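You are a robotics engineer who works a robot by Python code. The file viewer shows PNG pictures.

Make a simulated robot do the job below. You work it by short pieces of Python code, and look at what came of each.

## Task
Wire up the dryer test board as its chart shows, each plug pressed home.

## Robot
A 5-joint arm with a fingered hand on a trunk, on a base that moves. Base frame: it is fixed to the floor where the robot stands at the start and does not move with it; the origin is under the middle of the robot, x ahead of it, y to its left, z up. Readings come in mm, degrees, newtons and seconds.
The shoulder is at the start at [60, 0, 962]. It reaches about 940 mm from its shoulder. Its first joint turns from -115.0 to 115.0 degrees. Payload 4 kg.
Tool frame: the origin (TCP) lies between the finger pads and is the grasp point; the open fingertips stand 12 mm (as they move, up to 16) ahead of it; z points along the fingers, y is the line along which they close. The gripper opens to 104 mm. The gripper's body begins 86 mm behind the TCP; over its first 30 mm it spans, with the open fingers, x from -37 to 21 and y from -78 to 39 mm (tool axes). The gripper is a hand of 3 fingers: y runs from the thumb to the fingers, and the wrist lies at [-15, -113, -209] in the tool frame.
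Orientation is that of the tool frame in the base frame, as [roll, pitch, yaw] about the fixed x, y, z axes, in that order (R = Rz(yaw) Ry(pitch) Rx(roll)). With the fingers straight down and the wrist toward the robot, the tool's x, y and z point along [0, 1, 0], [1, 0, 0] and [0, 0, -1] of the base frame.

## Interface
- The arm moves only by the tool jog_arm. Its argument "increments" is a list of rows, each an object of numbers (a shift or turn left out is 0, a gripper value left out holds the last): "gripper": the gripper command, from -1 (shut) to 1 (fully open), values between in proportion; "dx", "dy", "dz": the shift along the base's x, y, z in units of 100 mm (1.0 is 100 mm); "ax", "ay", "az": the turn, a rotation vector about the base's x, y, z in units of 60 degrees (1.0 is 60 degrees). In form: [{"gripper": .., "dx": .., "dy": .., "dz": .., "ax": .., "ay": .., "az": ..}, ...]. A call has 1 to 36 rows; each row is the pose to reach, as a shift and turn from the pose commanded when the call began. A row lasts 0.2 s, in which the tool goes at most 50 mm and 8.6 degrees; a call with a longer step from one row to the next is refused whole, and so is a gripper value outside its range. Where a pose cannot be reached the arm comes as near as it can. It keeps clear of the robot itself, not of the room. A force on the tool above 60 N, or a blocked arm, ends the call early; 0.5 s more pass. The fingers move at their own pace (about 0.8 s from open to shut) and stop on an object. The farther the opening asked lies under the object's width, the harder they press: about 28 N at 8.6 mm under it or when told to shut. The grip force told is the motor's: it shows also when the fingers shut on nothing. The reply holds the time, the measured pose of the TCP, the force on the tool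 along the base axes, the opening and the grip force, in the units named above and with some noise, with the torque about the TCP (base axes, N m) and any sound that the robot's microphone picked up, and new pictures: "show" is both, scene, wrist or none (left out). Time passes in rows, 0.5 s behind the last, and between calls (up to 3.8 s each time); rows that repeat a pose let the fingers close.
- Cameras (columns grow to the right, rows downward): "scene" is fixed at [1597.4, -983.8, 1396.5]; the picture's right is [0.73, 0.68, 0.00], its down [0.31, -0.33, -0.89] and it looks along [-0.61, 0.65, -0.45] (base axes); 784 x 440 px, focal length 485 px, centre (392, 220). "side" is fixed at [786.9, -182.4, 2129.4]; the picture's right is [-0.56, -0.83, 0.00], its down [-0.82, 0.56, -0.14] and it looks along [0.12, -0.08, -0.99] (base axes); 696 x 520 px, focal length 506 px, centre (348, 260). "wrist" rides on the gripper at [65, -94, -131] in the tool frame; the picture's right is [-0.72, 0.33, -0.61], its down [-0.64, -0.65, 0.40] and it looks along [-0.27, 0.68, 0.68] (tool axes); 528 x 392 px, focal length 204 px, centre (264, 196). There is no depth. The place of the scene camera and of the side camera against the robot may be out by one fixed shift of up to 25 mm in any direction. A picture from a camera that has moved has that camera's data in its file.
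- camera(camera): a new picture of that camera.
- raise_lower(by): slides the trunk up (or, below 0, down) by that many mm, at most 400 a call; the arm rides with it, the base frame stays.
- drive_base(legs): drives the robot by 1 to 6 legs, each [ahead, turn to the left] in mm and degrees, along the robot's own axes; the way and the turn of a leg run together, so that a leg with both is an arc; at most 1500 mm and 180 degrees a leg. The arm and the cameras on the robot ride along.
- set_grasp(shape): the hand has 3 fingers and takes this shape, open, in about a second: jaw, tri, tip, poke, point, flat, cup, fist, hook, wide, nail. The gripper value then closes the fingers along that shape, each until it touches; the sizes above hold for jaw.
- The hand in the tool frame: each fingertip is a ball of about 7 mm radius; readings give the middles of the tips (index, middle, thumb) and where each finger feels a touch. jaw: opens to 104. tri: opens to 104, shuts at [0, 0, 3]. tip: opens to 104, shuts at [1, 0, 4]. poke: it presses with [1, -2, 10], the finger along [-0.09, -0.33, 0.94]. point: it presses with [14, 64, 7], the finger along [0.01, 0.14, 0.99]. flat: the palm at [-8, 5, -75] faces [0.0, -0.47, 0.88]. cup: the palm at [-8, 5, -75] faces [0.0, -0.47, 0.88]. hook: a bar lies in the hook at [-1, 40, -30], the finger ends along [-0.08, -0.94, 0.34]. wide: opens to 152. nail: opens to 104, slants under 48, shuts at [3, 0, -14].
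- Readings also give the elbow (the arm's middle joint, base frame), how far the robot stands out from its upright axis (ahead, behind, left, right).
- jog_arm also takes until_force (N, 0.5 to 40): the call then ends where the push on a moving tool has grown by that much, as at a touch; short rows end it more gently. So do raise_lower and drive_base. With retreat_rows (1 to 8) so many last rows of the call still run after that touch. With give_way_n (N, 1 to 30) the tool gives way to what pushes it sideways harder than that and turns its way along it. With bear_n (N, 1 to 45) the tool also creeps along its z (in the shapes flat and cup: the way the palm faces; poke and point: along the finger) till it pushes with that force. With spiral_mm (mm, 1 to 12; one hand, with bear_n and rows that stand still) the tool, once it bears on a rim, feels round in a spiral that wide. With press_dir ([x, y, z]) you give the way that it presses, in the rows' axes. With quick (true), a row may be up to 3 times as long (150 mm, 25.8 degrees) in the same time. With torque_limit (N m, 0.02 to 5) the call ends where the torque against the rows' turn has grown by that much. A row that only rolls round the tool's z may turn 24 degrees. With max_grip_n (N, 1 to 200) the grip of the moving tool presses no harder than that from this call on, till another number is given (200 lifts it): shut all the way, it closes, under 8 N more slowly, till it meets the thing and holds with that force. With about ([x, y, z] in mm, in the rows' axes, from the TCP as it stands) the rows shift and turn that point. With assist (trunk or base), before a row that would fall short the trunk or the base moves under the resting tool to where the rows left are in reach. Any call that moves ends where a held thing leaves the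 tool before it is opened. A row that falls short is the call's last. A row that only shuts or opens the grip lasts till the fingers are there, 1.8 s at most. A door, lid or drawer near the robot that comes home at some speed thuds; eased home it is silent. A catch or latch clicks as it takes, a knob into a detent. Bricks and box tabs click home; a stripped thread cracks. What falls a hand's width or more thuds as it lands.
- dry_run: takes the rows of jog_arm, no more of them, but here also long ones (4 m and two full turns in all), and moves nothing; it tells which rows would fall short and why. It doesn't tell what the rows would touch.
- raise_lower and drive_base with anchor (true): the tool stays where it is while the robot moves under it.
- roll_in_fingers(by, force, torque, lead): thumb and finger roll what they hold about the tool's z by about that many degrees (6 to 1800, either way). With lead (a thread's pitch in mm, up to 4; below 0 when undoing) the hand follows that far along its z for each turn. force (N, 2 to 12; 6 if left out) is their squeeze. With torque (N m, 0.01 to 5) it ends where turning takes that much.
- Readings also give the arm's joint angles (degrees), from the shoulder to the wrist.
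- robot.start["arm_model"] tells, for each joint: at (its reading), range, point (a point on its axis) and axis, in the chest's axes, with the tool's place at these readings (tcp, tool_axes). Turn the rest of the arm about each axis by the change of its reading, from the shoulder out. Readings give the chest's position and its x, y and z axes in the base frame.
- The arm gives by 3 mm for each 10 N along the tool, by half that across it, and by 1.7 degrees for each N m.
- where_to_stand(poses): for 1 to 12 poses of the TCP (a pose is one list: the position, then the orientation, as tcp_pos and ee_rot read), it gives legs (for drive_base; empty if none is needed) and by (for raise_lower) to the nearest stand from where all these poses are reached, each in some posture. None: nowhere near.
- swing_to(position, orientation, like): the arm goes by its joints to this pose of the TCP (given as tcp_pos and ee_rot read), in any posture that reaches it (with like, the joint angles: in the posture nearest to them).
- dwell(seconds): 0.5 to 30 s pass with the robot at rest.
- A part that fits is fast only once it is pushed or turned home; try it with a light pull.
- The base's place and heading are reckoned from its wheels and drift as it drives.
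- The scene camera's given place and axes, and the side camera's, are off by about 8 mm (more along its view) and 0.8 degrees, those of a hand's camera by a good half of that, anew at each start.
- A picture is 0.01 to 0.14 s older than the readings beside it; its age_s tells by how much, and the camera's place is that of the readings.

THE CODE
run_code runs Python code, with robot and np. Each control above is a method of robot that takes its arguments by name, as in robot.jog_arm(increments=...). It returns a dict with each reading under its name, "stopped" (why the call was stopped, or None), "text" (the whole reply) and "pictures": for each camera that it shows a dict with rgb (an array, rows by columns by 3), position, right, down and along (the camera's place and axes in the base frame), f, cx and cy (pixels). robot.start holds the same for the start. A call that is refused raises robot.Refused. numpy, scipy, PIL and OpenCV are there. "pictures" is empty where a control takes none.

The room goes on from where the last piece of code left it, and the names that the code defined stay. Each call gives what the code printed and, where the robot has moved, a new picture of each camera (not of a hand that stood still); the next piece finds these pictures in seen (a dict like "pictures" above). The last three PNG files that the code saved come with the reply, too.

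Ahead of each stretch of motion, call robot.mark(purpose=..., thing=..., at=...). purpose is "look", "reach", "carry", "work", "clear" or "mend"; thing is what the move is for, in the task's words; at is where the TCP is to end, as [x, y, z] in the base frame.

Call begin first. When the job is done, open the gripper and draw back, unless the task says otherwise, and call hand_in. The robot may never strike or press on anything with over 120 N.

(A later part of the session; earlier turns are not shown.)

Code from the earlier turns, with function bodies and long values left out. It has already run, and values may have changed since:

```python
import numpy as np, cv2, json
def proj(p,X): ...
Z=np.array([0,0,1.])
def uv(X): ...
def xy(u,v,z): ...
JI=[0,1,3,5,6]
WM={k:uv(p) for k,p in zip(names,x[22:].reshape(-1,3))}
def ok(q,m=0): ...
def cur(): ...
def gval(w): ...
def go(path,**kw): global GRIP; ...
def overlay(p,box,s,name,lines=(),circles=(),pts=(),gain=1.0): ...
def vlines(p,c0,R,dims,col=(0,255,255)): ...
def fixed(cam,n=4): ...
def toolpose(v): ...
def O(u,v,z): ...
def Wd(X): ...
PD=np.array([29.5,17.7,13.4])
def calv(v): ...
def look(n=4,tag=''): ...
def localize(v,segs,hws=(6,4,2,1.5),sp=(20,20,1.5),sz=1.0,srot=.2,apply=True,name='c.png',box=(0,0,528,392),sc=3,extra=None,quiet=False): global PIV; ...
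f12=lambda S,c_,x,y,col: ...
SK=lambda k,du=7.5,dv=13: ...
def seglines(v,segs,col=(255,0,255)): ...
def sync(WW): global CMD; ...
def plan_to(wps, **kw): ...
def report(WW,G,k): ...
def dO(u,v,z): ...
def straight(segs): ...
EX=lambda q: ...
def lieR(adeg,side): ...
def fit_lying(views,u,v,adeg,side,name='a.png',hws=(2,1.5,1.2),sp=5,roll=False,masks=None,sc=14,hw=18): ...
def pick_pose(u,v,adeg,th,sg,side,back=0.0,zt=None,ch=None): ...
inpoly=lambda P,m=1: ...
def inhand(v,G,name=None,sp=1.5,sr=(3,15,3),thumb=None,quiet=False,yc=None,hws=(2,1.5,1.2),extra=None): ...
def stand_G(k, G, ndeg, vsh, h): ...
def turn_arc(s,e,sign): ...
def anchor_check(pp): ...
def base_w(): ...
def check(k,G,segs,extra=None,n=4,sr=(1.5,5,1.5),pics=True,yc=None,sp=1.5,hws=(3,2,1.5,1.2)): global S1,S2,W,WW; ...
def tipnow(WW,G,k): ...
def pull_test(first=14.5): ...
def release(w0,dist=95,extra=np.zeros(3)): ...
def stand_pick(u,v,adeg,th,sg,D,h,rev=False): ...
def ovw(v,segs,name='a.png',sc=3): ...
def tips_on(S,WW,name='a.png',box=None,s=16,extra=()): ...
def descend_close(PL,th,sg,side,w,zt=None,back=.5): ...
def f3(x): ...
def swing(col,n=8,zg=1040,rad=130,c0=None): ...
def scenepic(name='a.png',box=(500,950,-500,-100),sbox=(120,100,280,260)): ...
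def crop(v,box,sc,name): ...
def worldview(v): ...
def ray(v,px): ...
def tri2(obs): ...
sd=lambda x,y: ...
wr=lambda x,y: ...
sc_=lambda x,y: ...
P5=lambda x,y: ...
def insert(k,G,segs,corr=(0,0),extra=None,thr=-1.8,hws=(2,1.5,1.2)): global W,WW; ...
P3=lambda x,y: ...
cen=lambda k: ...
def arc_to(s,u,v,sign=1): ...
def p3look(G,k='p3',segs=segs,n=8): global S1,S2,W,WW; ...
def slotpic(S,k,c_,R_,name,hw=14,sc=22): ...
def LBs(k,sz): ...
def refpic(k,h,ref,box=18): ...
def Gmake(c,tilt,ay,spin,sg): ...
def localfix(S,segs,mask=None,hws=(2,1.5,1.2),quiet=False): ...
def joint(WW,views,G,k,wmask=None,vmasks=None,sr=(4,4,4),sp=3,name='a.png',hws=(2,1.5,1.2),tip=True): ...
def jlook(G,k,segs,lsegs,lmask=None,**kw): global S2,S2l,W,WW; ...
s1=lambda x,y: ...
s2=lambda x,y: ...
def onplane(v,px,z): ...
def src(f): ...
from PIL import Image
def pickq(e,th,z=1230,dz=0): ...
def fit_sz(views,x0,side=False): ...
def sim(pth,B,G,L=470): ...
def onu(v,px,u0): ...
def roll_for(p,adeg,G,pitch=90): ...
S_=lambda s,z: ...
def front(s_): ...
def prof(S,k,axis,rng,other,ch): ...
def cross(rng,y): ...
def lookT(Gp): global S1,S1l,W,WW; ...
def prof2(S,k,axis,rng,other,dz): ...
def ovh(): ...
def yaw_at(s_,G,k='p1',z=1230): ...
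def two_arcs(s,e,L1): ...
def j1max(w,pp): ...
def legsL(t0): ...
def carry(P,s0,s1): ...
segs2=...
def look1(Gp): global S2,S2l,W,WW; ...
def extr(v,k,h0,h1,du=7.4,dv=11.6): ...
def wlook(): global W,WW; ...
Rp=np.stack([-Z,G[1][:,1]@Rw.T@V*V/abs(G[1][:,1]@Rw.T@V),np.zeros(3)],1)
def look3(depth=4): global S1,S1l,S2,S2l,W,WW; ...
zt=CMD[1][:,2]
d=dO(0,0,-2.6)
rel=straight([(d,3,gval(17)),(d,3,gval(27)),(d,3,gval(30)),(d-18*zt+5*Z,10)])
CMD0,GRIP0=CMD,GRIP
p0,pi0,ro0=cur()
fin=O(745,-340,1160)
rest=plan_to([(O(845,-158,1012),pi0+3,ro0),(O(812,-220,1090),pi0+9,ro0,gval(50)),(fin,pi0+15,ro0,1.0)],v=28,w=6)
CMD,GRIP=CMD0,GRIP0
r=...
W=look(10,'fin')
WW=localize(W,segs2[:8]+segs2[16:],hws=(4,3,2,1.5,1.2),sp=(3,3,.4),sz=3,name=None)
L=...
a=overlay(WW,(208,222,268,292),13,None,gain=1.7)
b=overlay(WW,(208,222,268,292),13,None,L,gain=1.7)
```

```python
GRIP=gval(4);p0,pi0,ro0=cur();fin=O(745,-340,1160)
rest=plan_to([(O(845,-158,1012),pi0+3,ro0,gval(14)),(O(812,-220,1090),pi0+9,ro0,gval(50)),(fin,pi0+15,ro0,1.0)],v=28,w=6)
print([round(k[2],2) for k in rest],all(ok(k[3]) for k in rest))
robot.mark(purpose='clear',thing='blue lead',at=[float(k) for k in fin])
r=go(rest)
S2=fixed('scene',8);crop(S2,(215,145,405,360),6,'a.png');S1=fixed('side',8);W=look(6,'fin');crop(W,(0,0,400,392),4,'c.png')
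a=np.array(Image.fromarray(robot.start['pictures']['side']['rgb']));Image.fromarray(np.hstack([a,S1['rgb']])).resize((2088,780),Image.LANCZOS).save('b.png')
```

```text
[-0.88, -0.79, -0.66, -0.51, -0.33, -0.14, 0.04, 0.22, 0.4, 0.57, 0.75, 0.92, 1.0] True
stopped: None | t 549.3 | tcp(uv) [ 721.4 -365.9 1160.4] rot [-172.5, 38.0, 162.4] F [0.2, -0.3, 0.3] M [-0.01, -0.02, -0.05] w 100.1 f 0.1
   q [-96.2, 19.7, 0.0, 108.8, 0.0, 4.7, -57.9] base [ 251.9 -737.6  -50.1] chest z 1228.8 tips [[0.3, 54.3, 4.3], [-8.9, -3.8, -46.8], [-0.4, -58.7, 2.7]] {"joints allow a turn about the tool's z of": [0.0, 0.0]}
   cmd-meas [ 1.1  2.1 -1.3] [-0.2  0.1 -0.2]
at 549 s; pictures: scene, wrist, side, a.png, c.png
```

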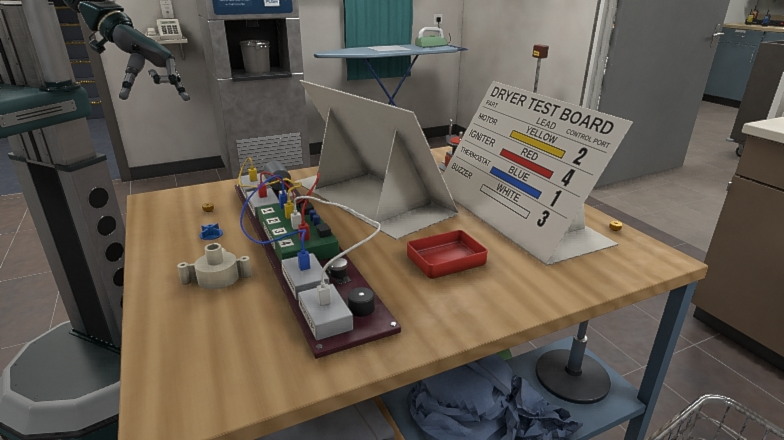

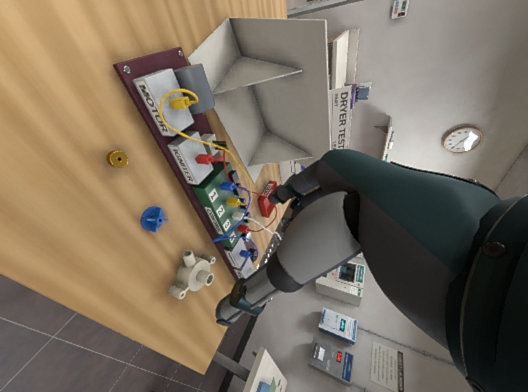

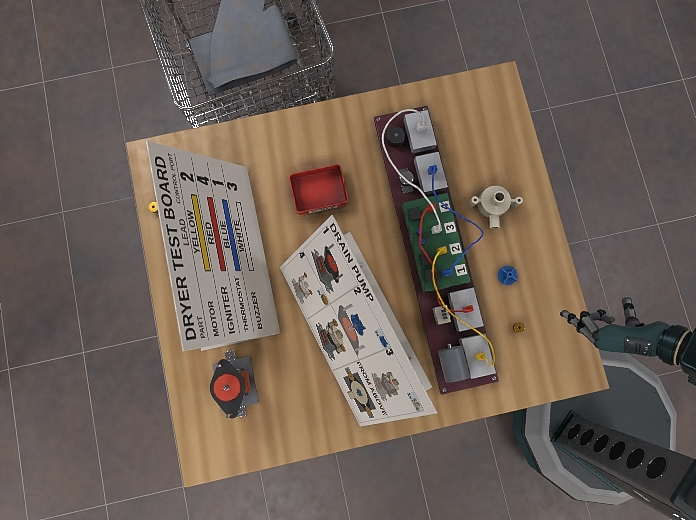

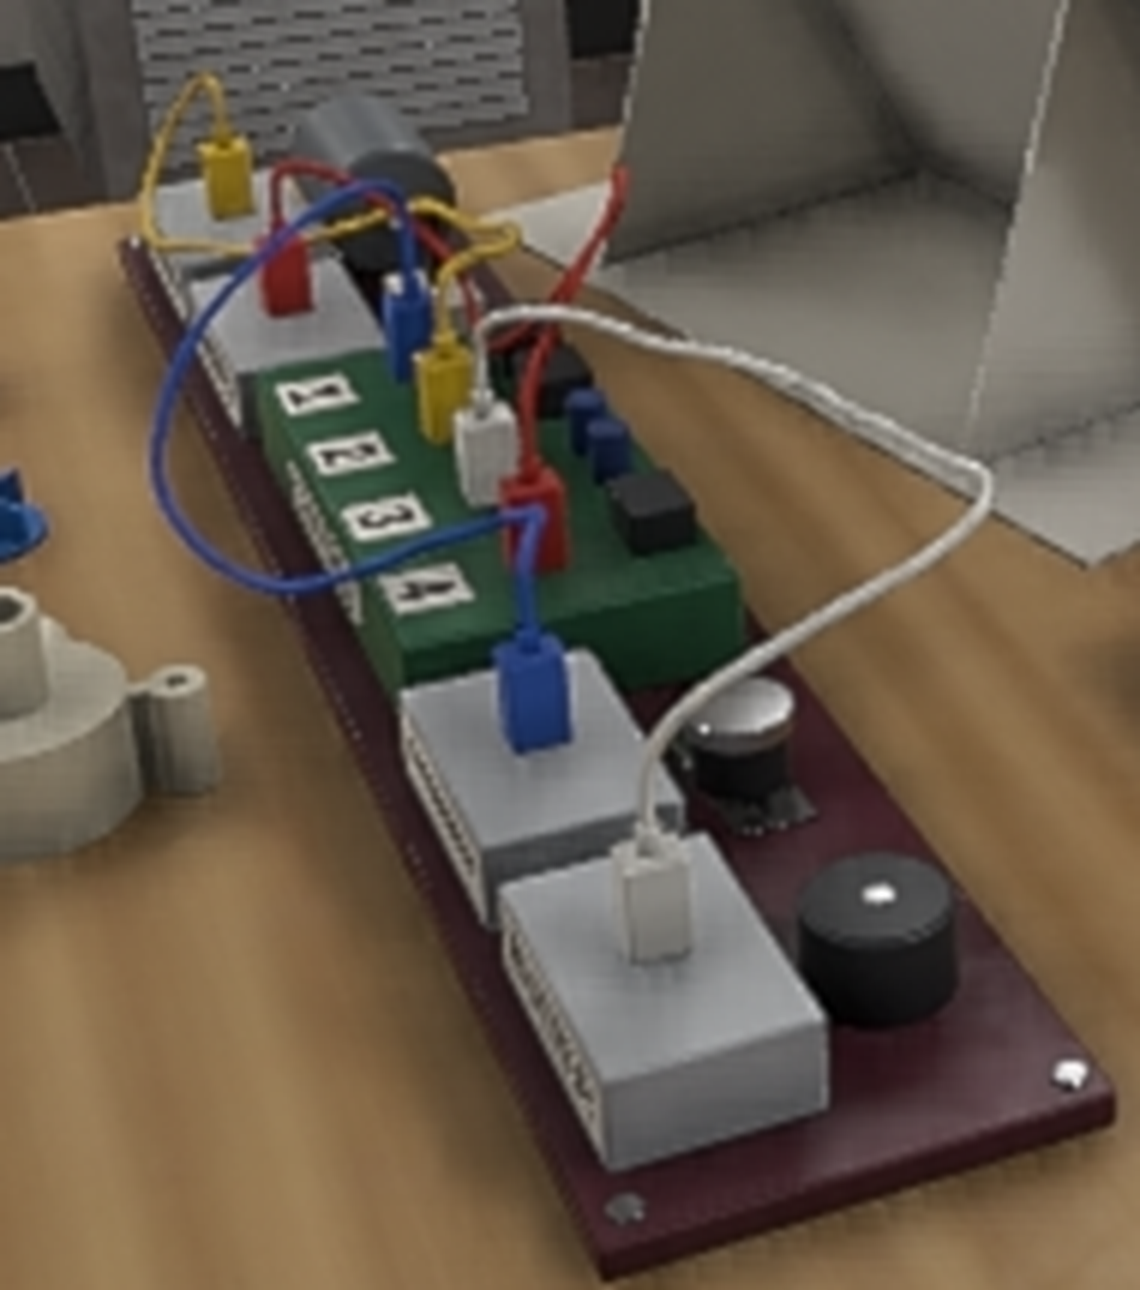

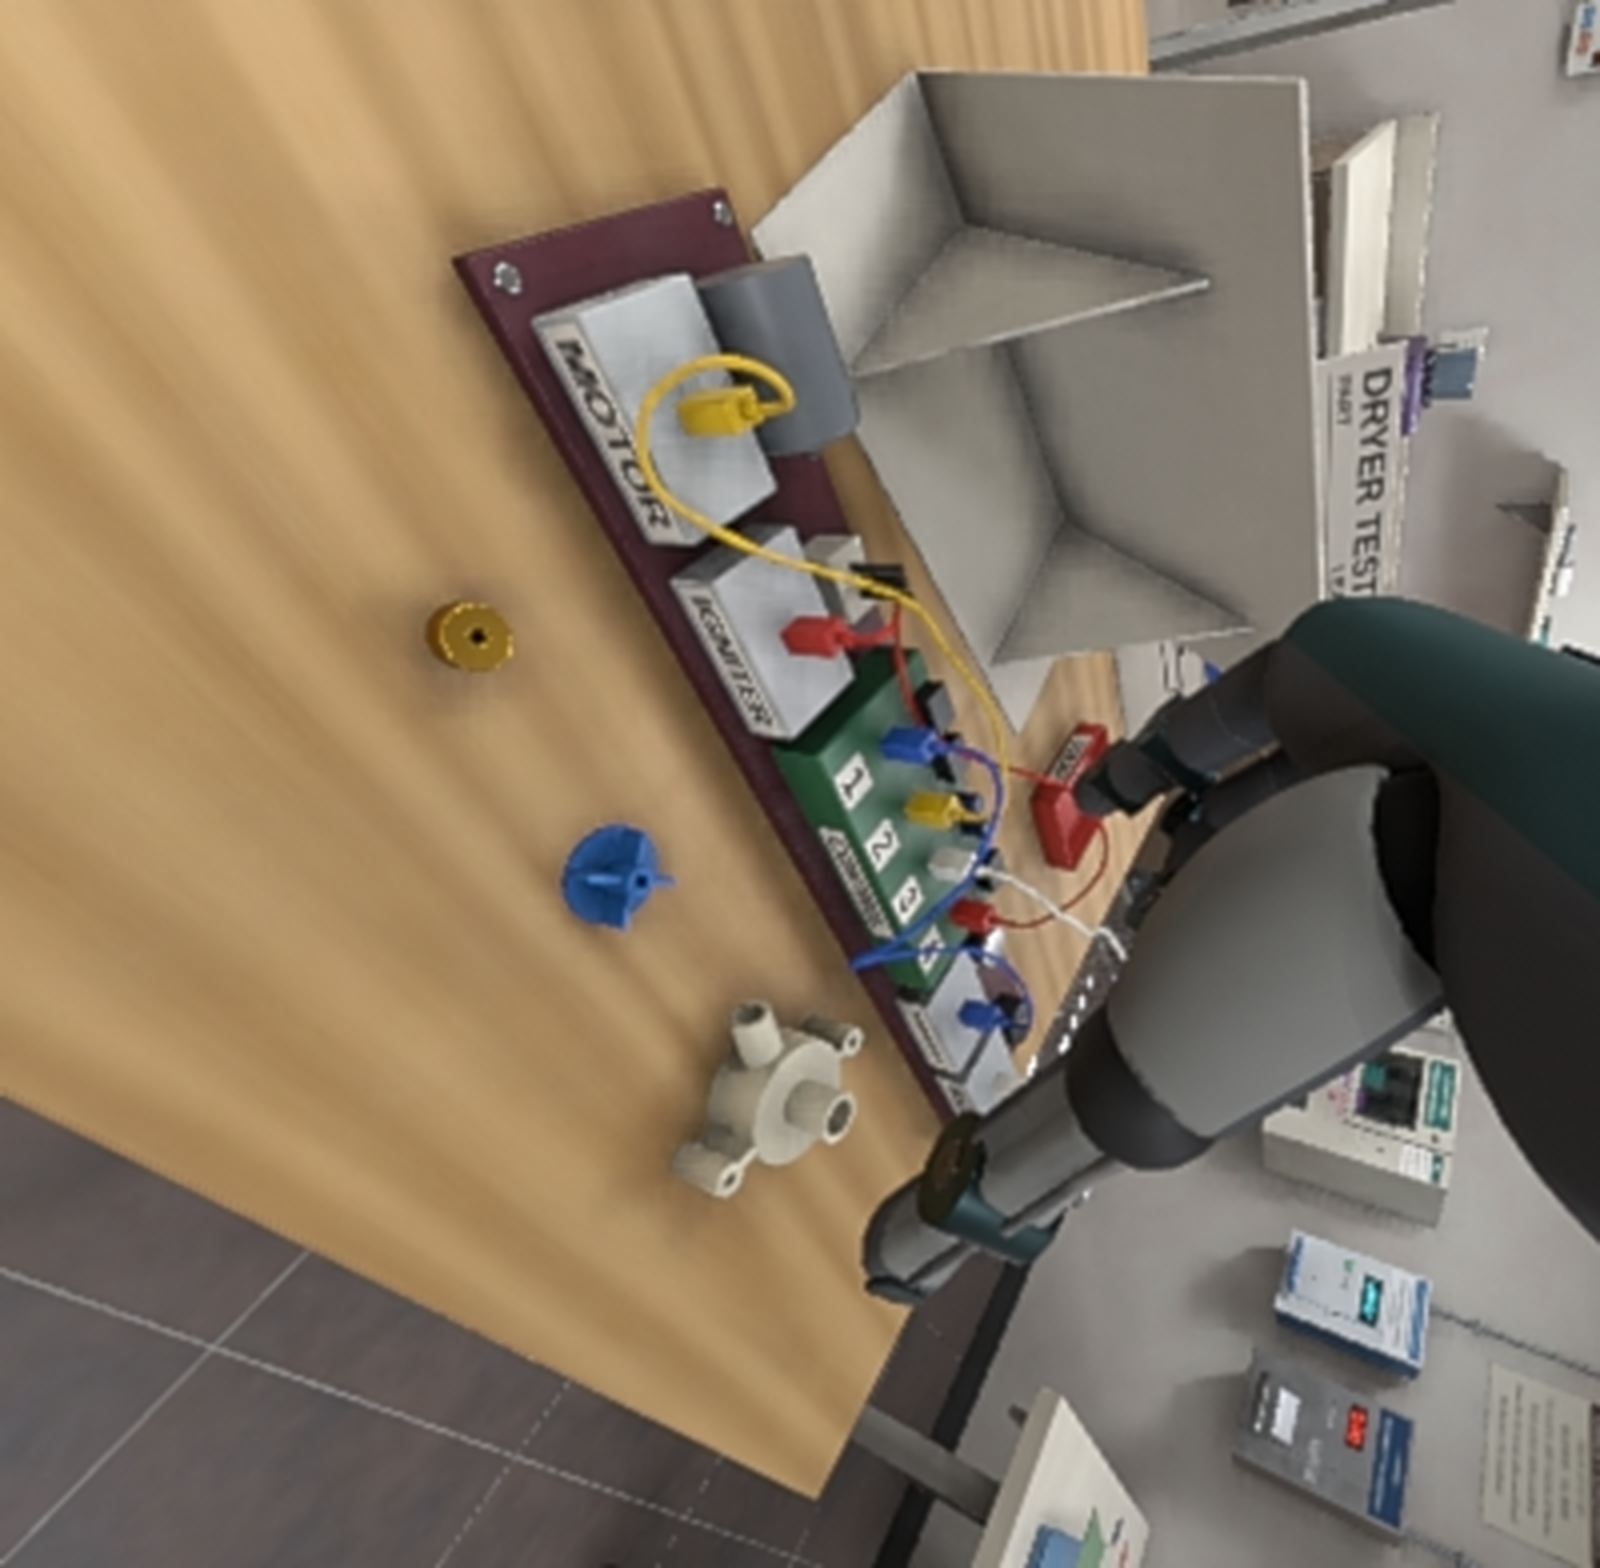

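```python
a=robot.start['pictures']['side']['rgb'];Image.fromarray(np.hstack([a[:,100:640],S1['rgb'][:,100:640].astype(np.uint8)])).resize((1512,728),Image.LANCZOS).save('d.png')
ims=[]
for k in ('motor','ign','p1','p2','p3','p4','thermo','buzz'):
    c=xy(WM[k][0],WM[k][1],WM[k][2]+PD[0]/2);q=proj(S2,c).round()
    ims.append(np.vstack([overlay(S2,(q[0]-9,q[1]-15,q[0]+9,q[1]+15),10,None,l,gain=1.3) for l in ([],vlines(S2,c,Rp,PD))]))
Image.fromarray(np.hstack(ims)).save('e.png')
```

```text
at 549 s; pictures: d.png, e.png
```

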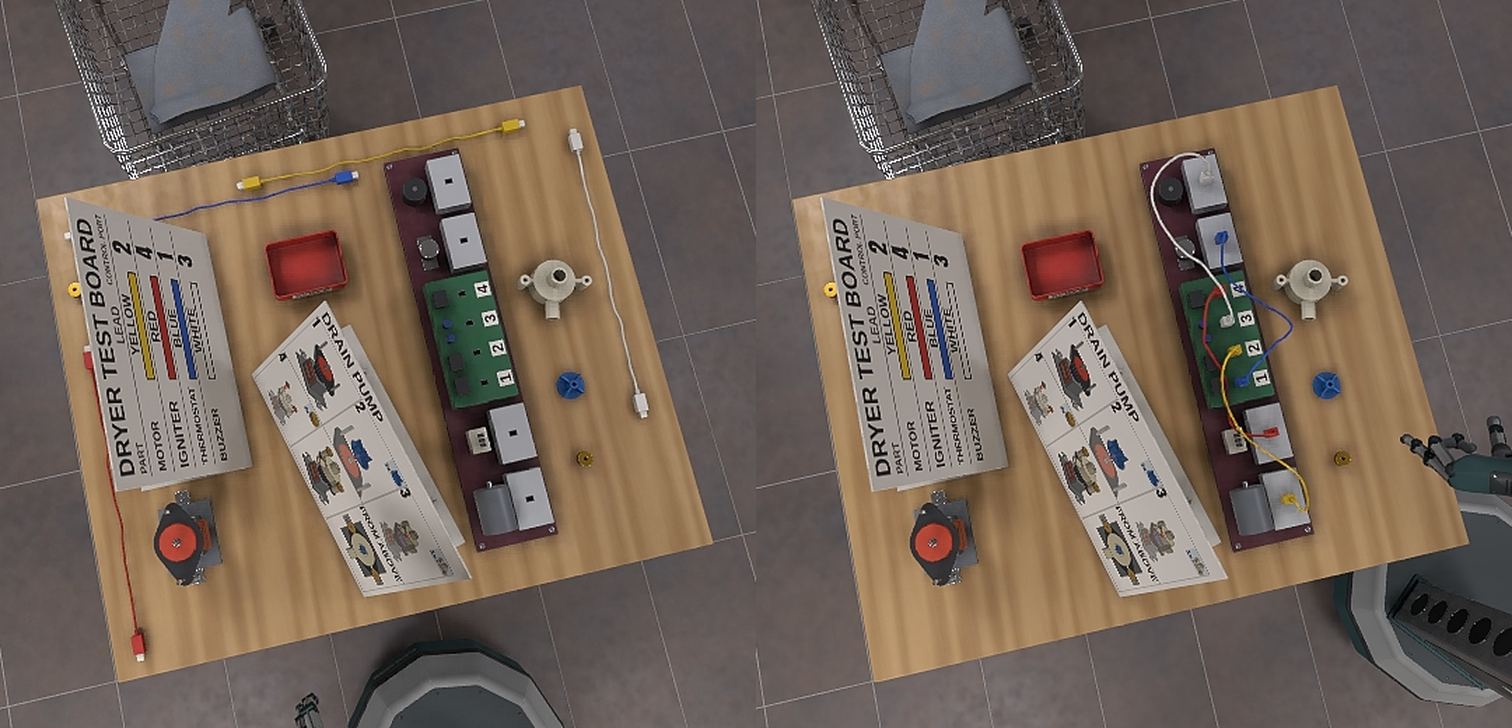

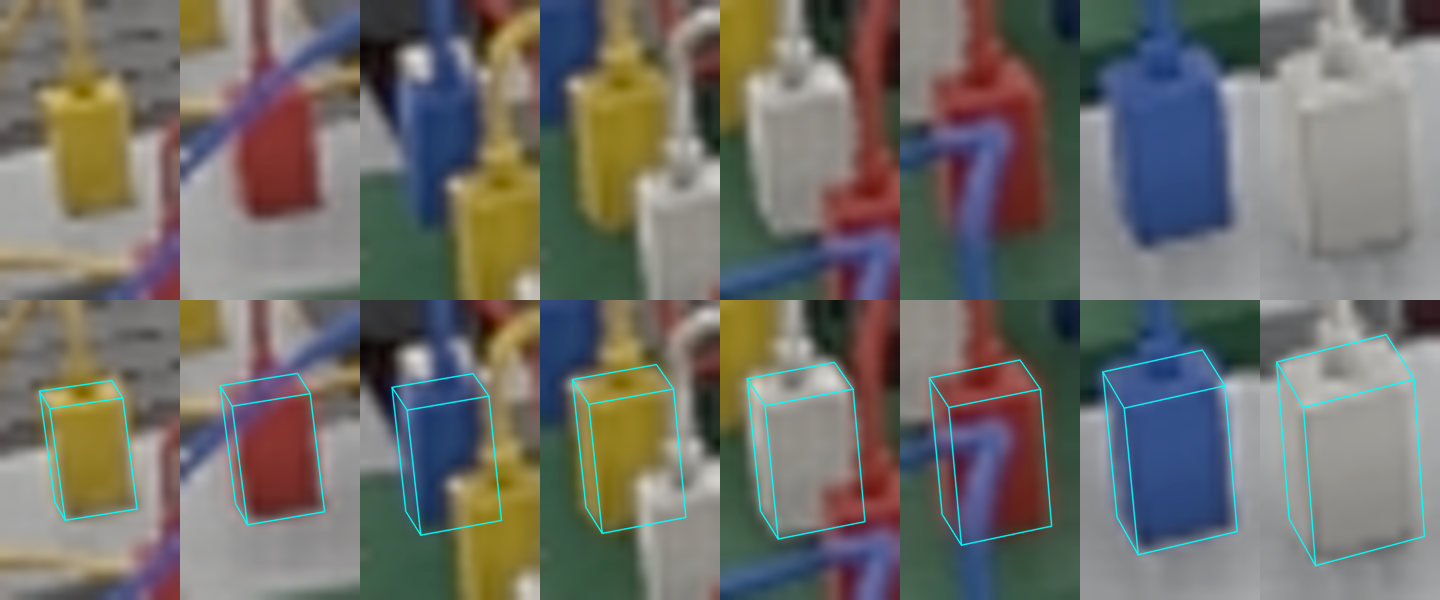

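Request:
hand_in()

```text
Handed in.
```

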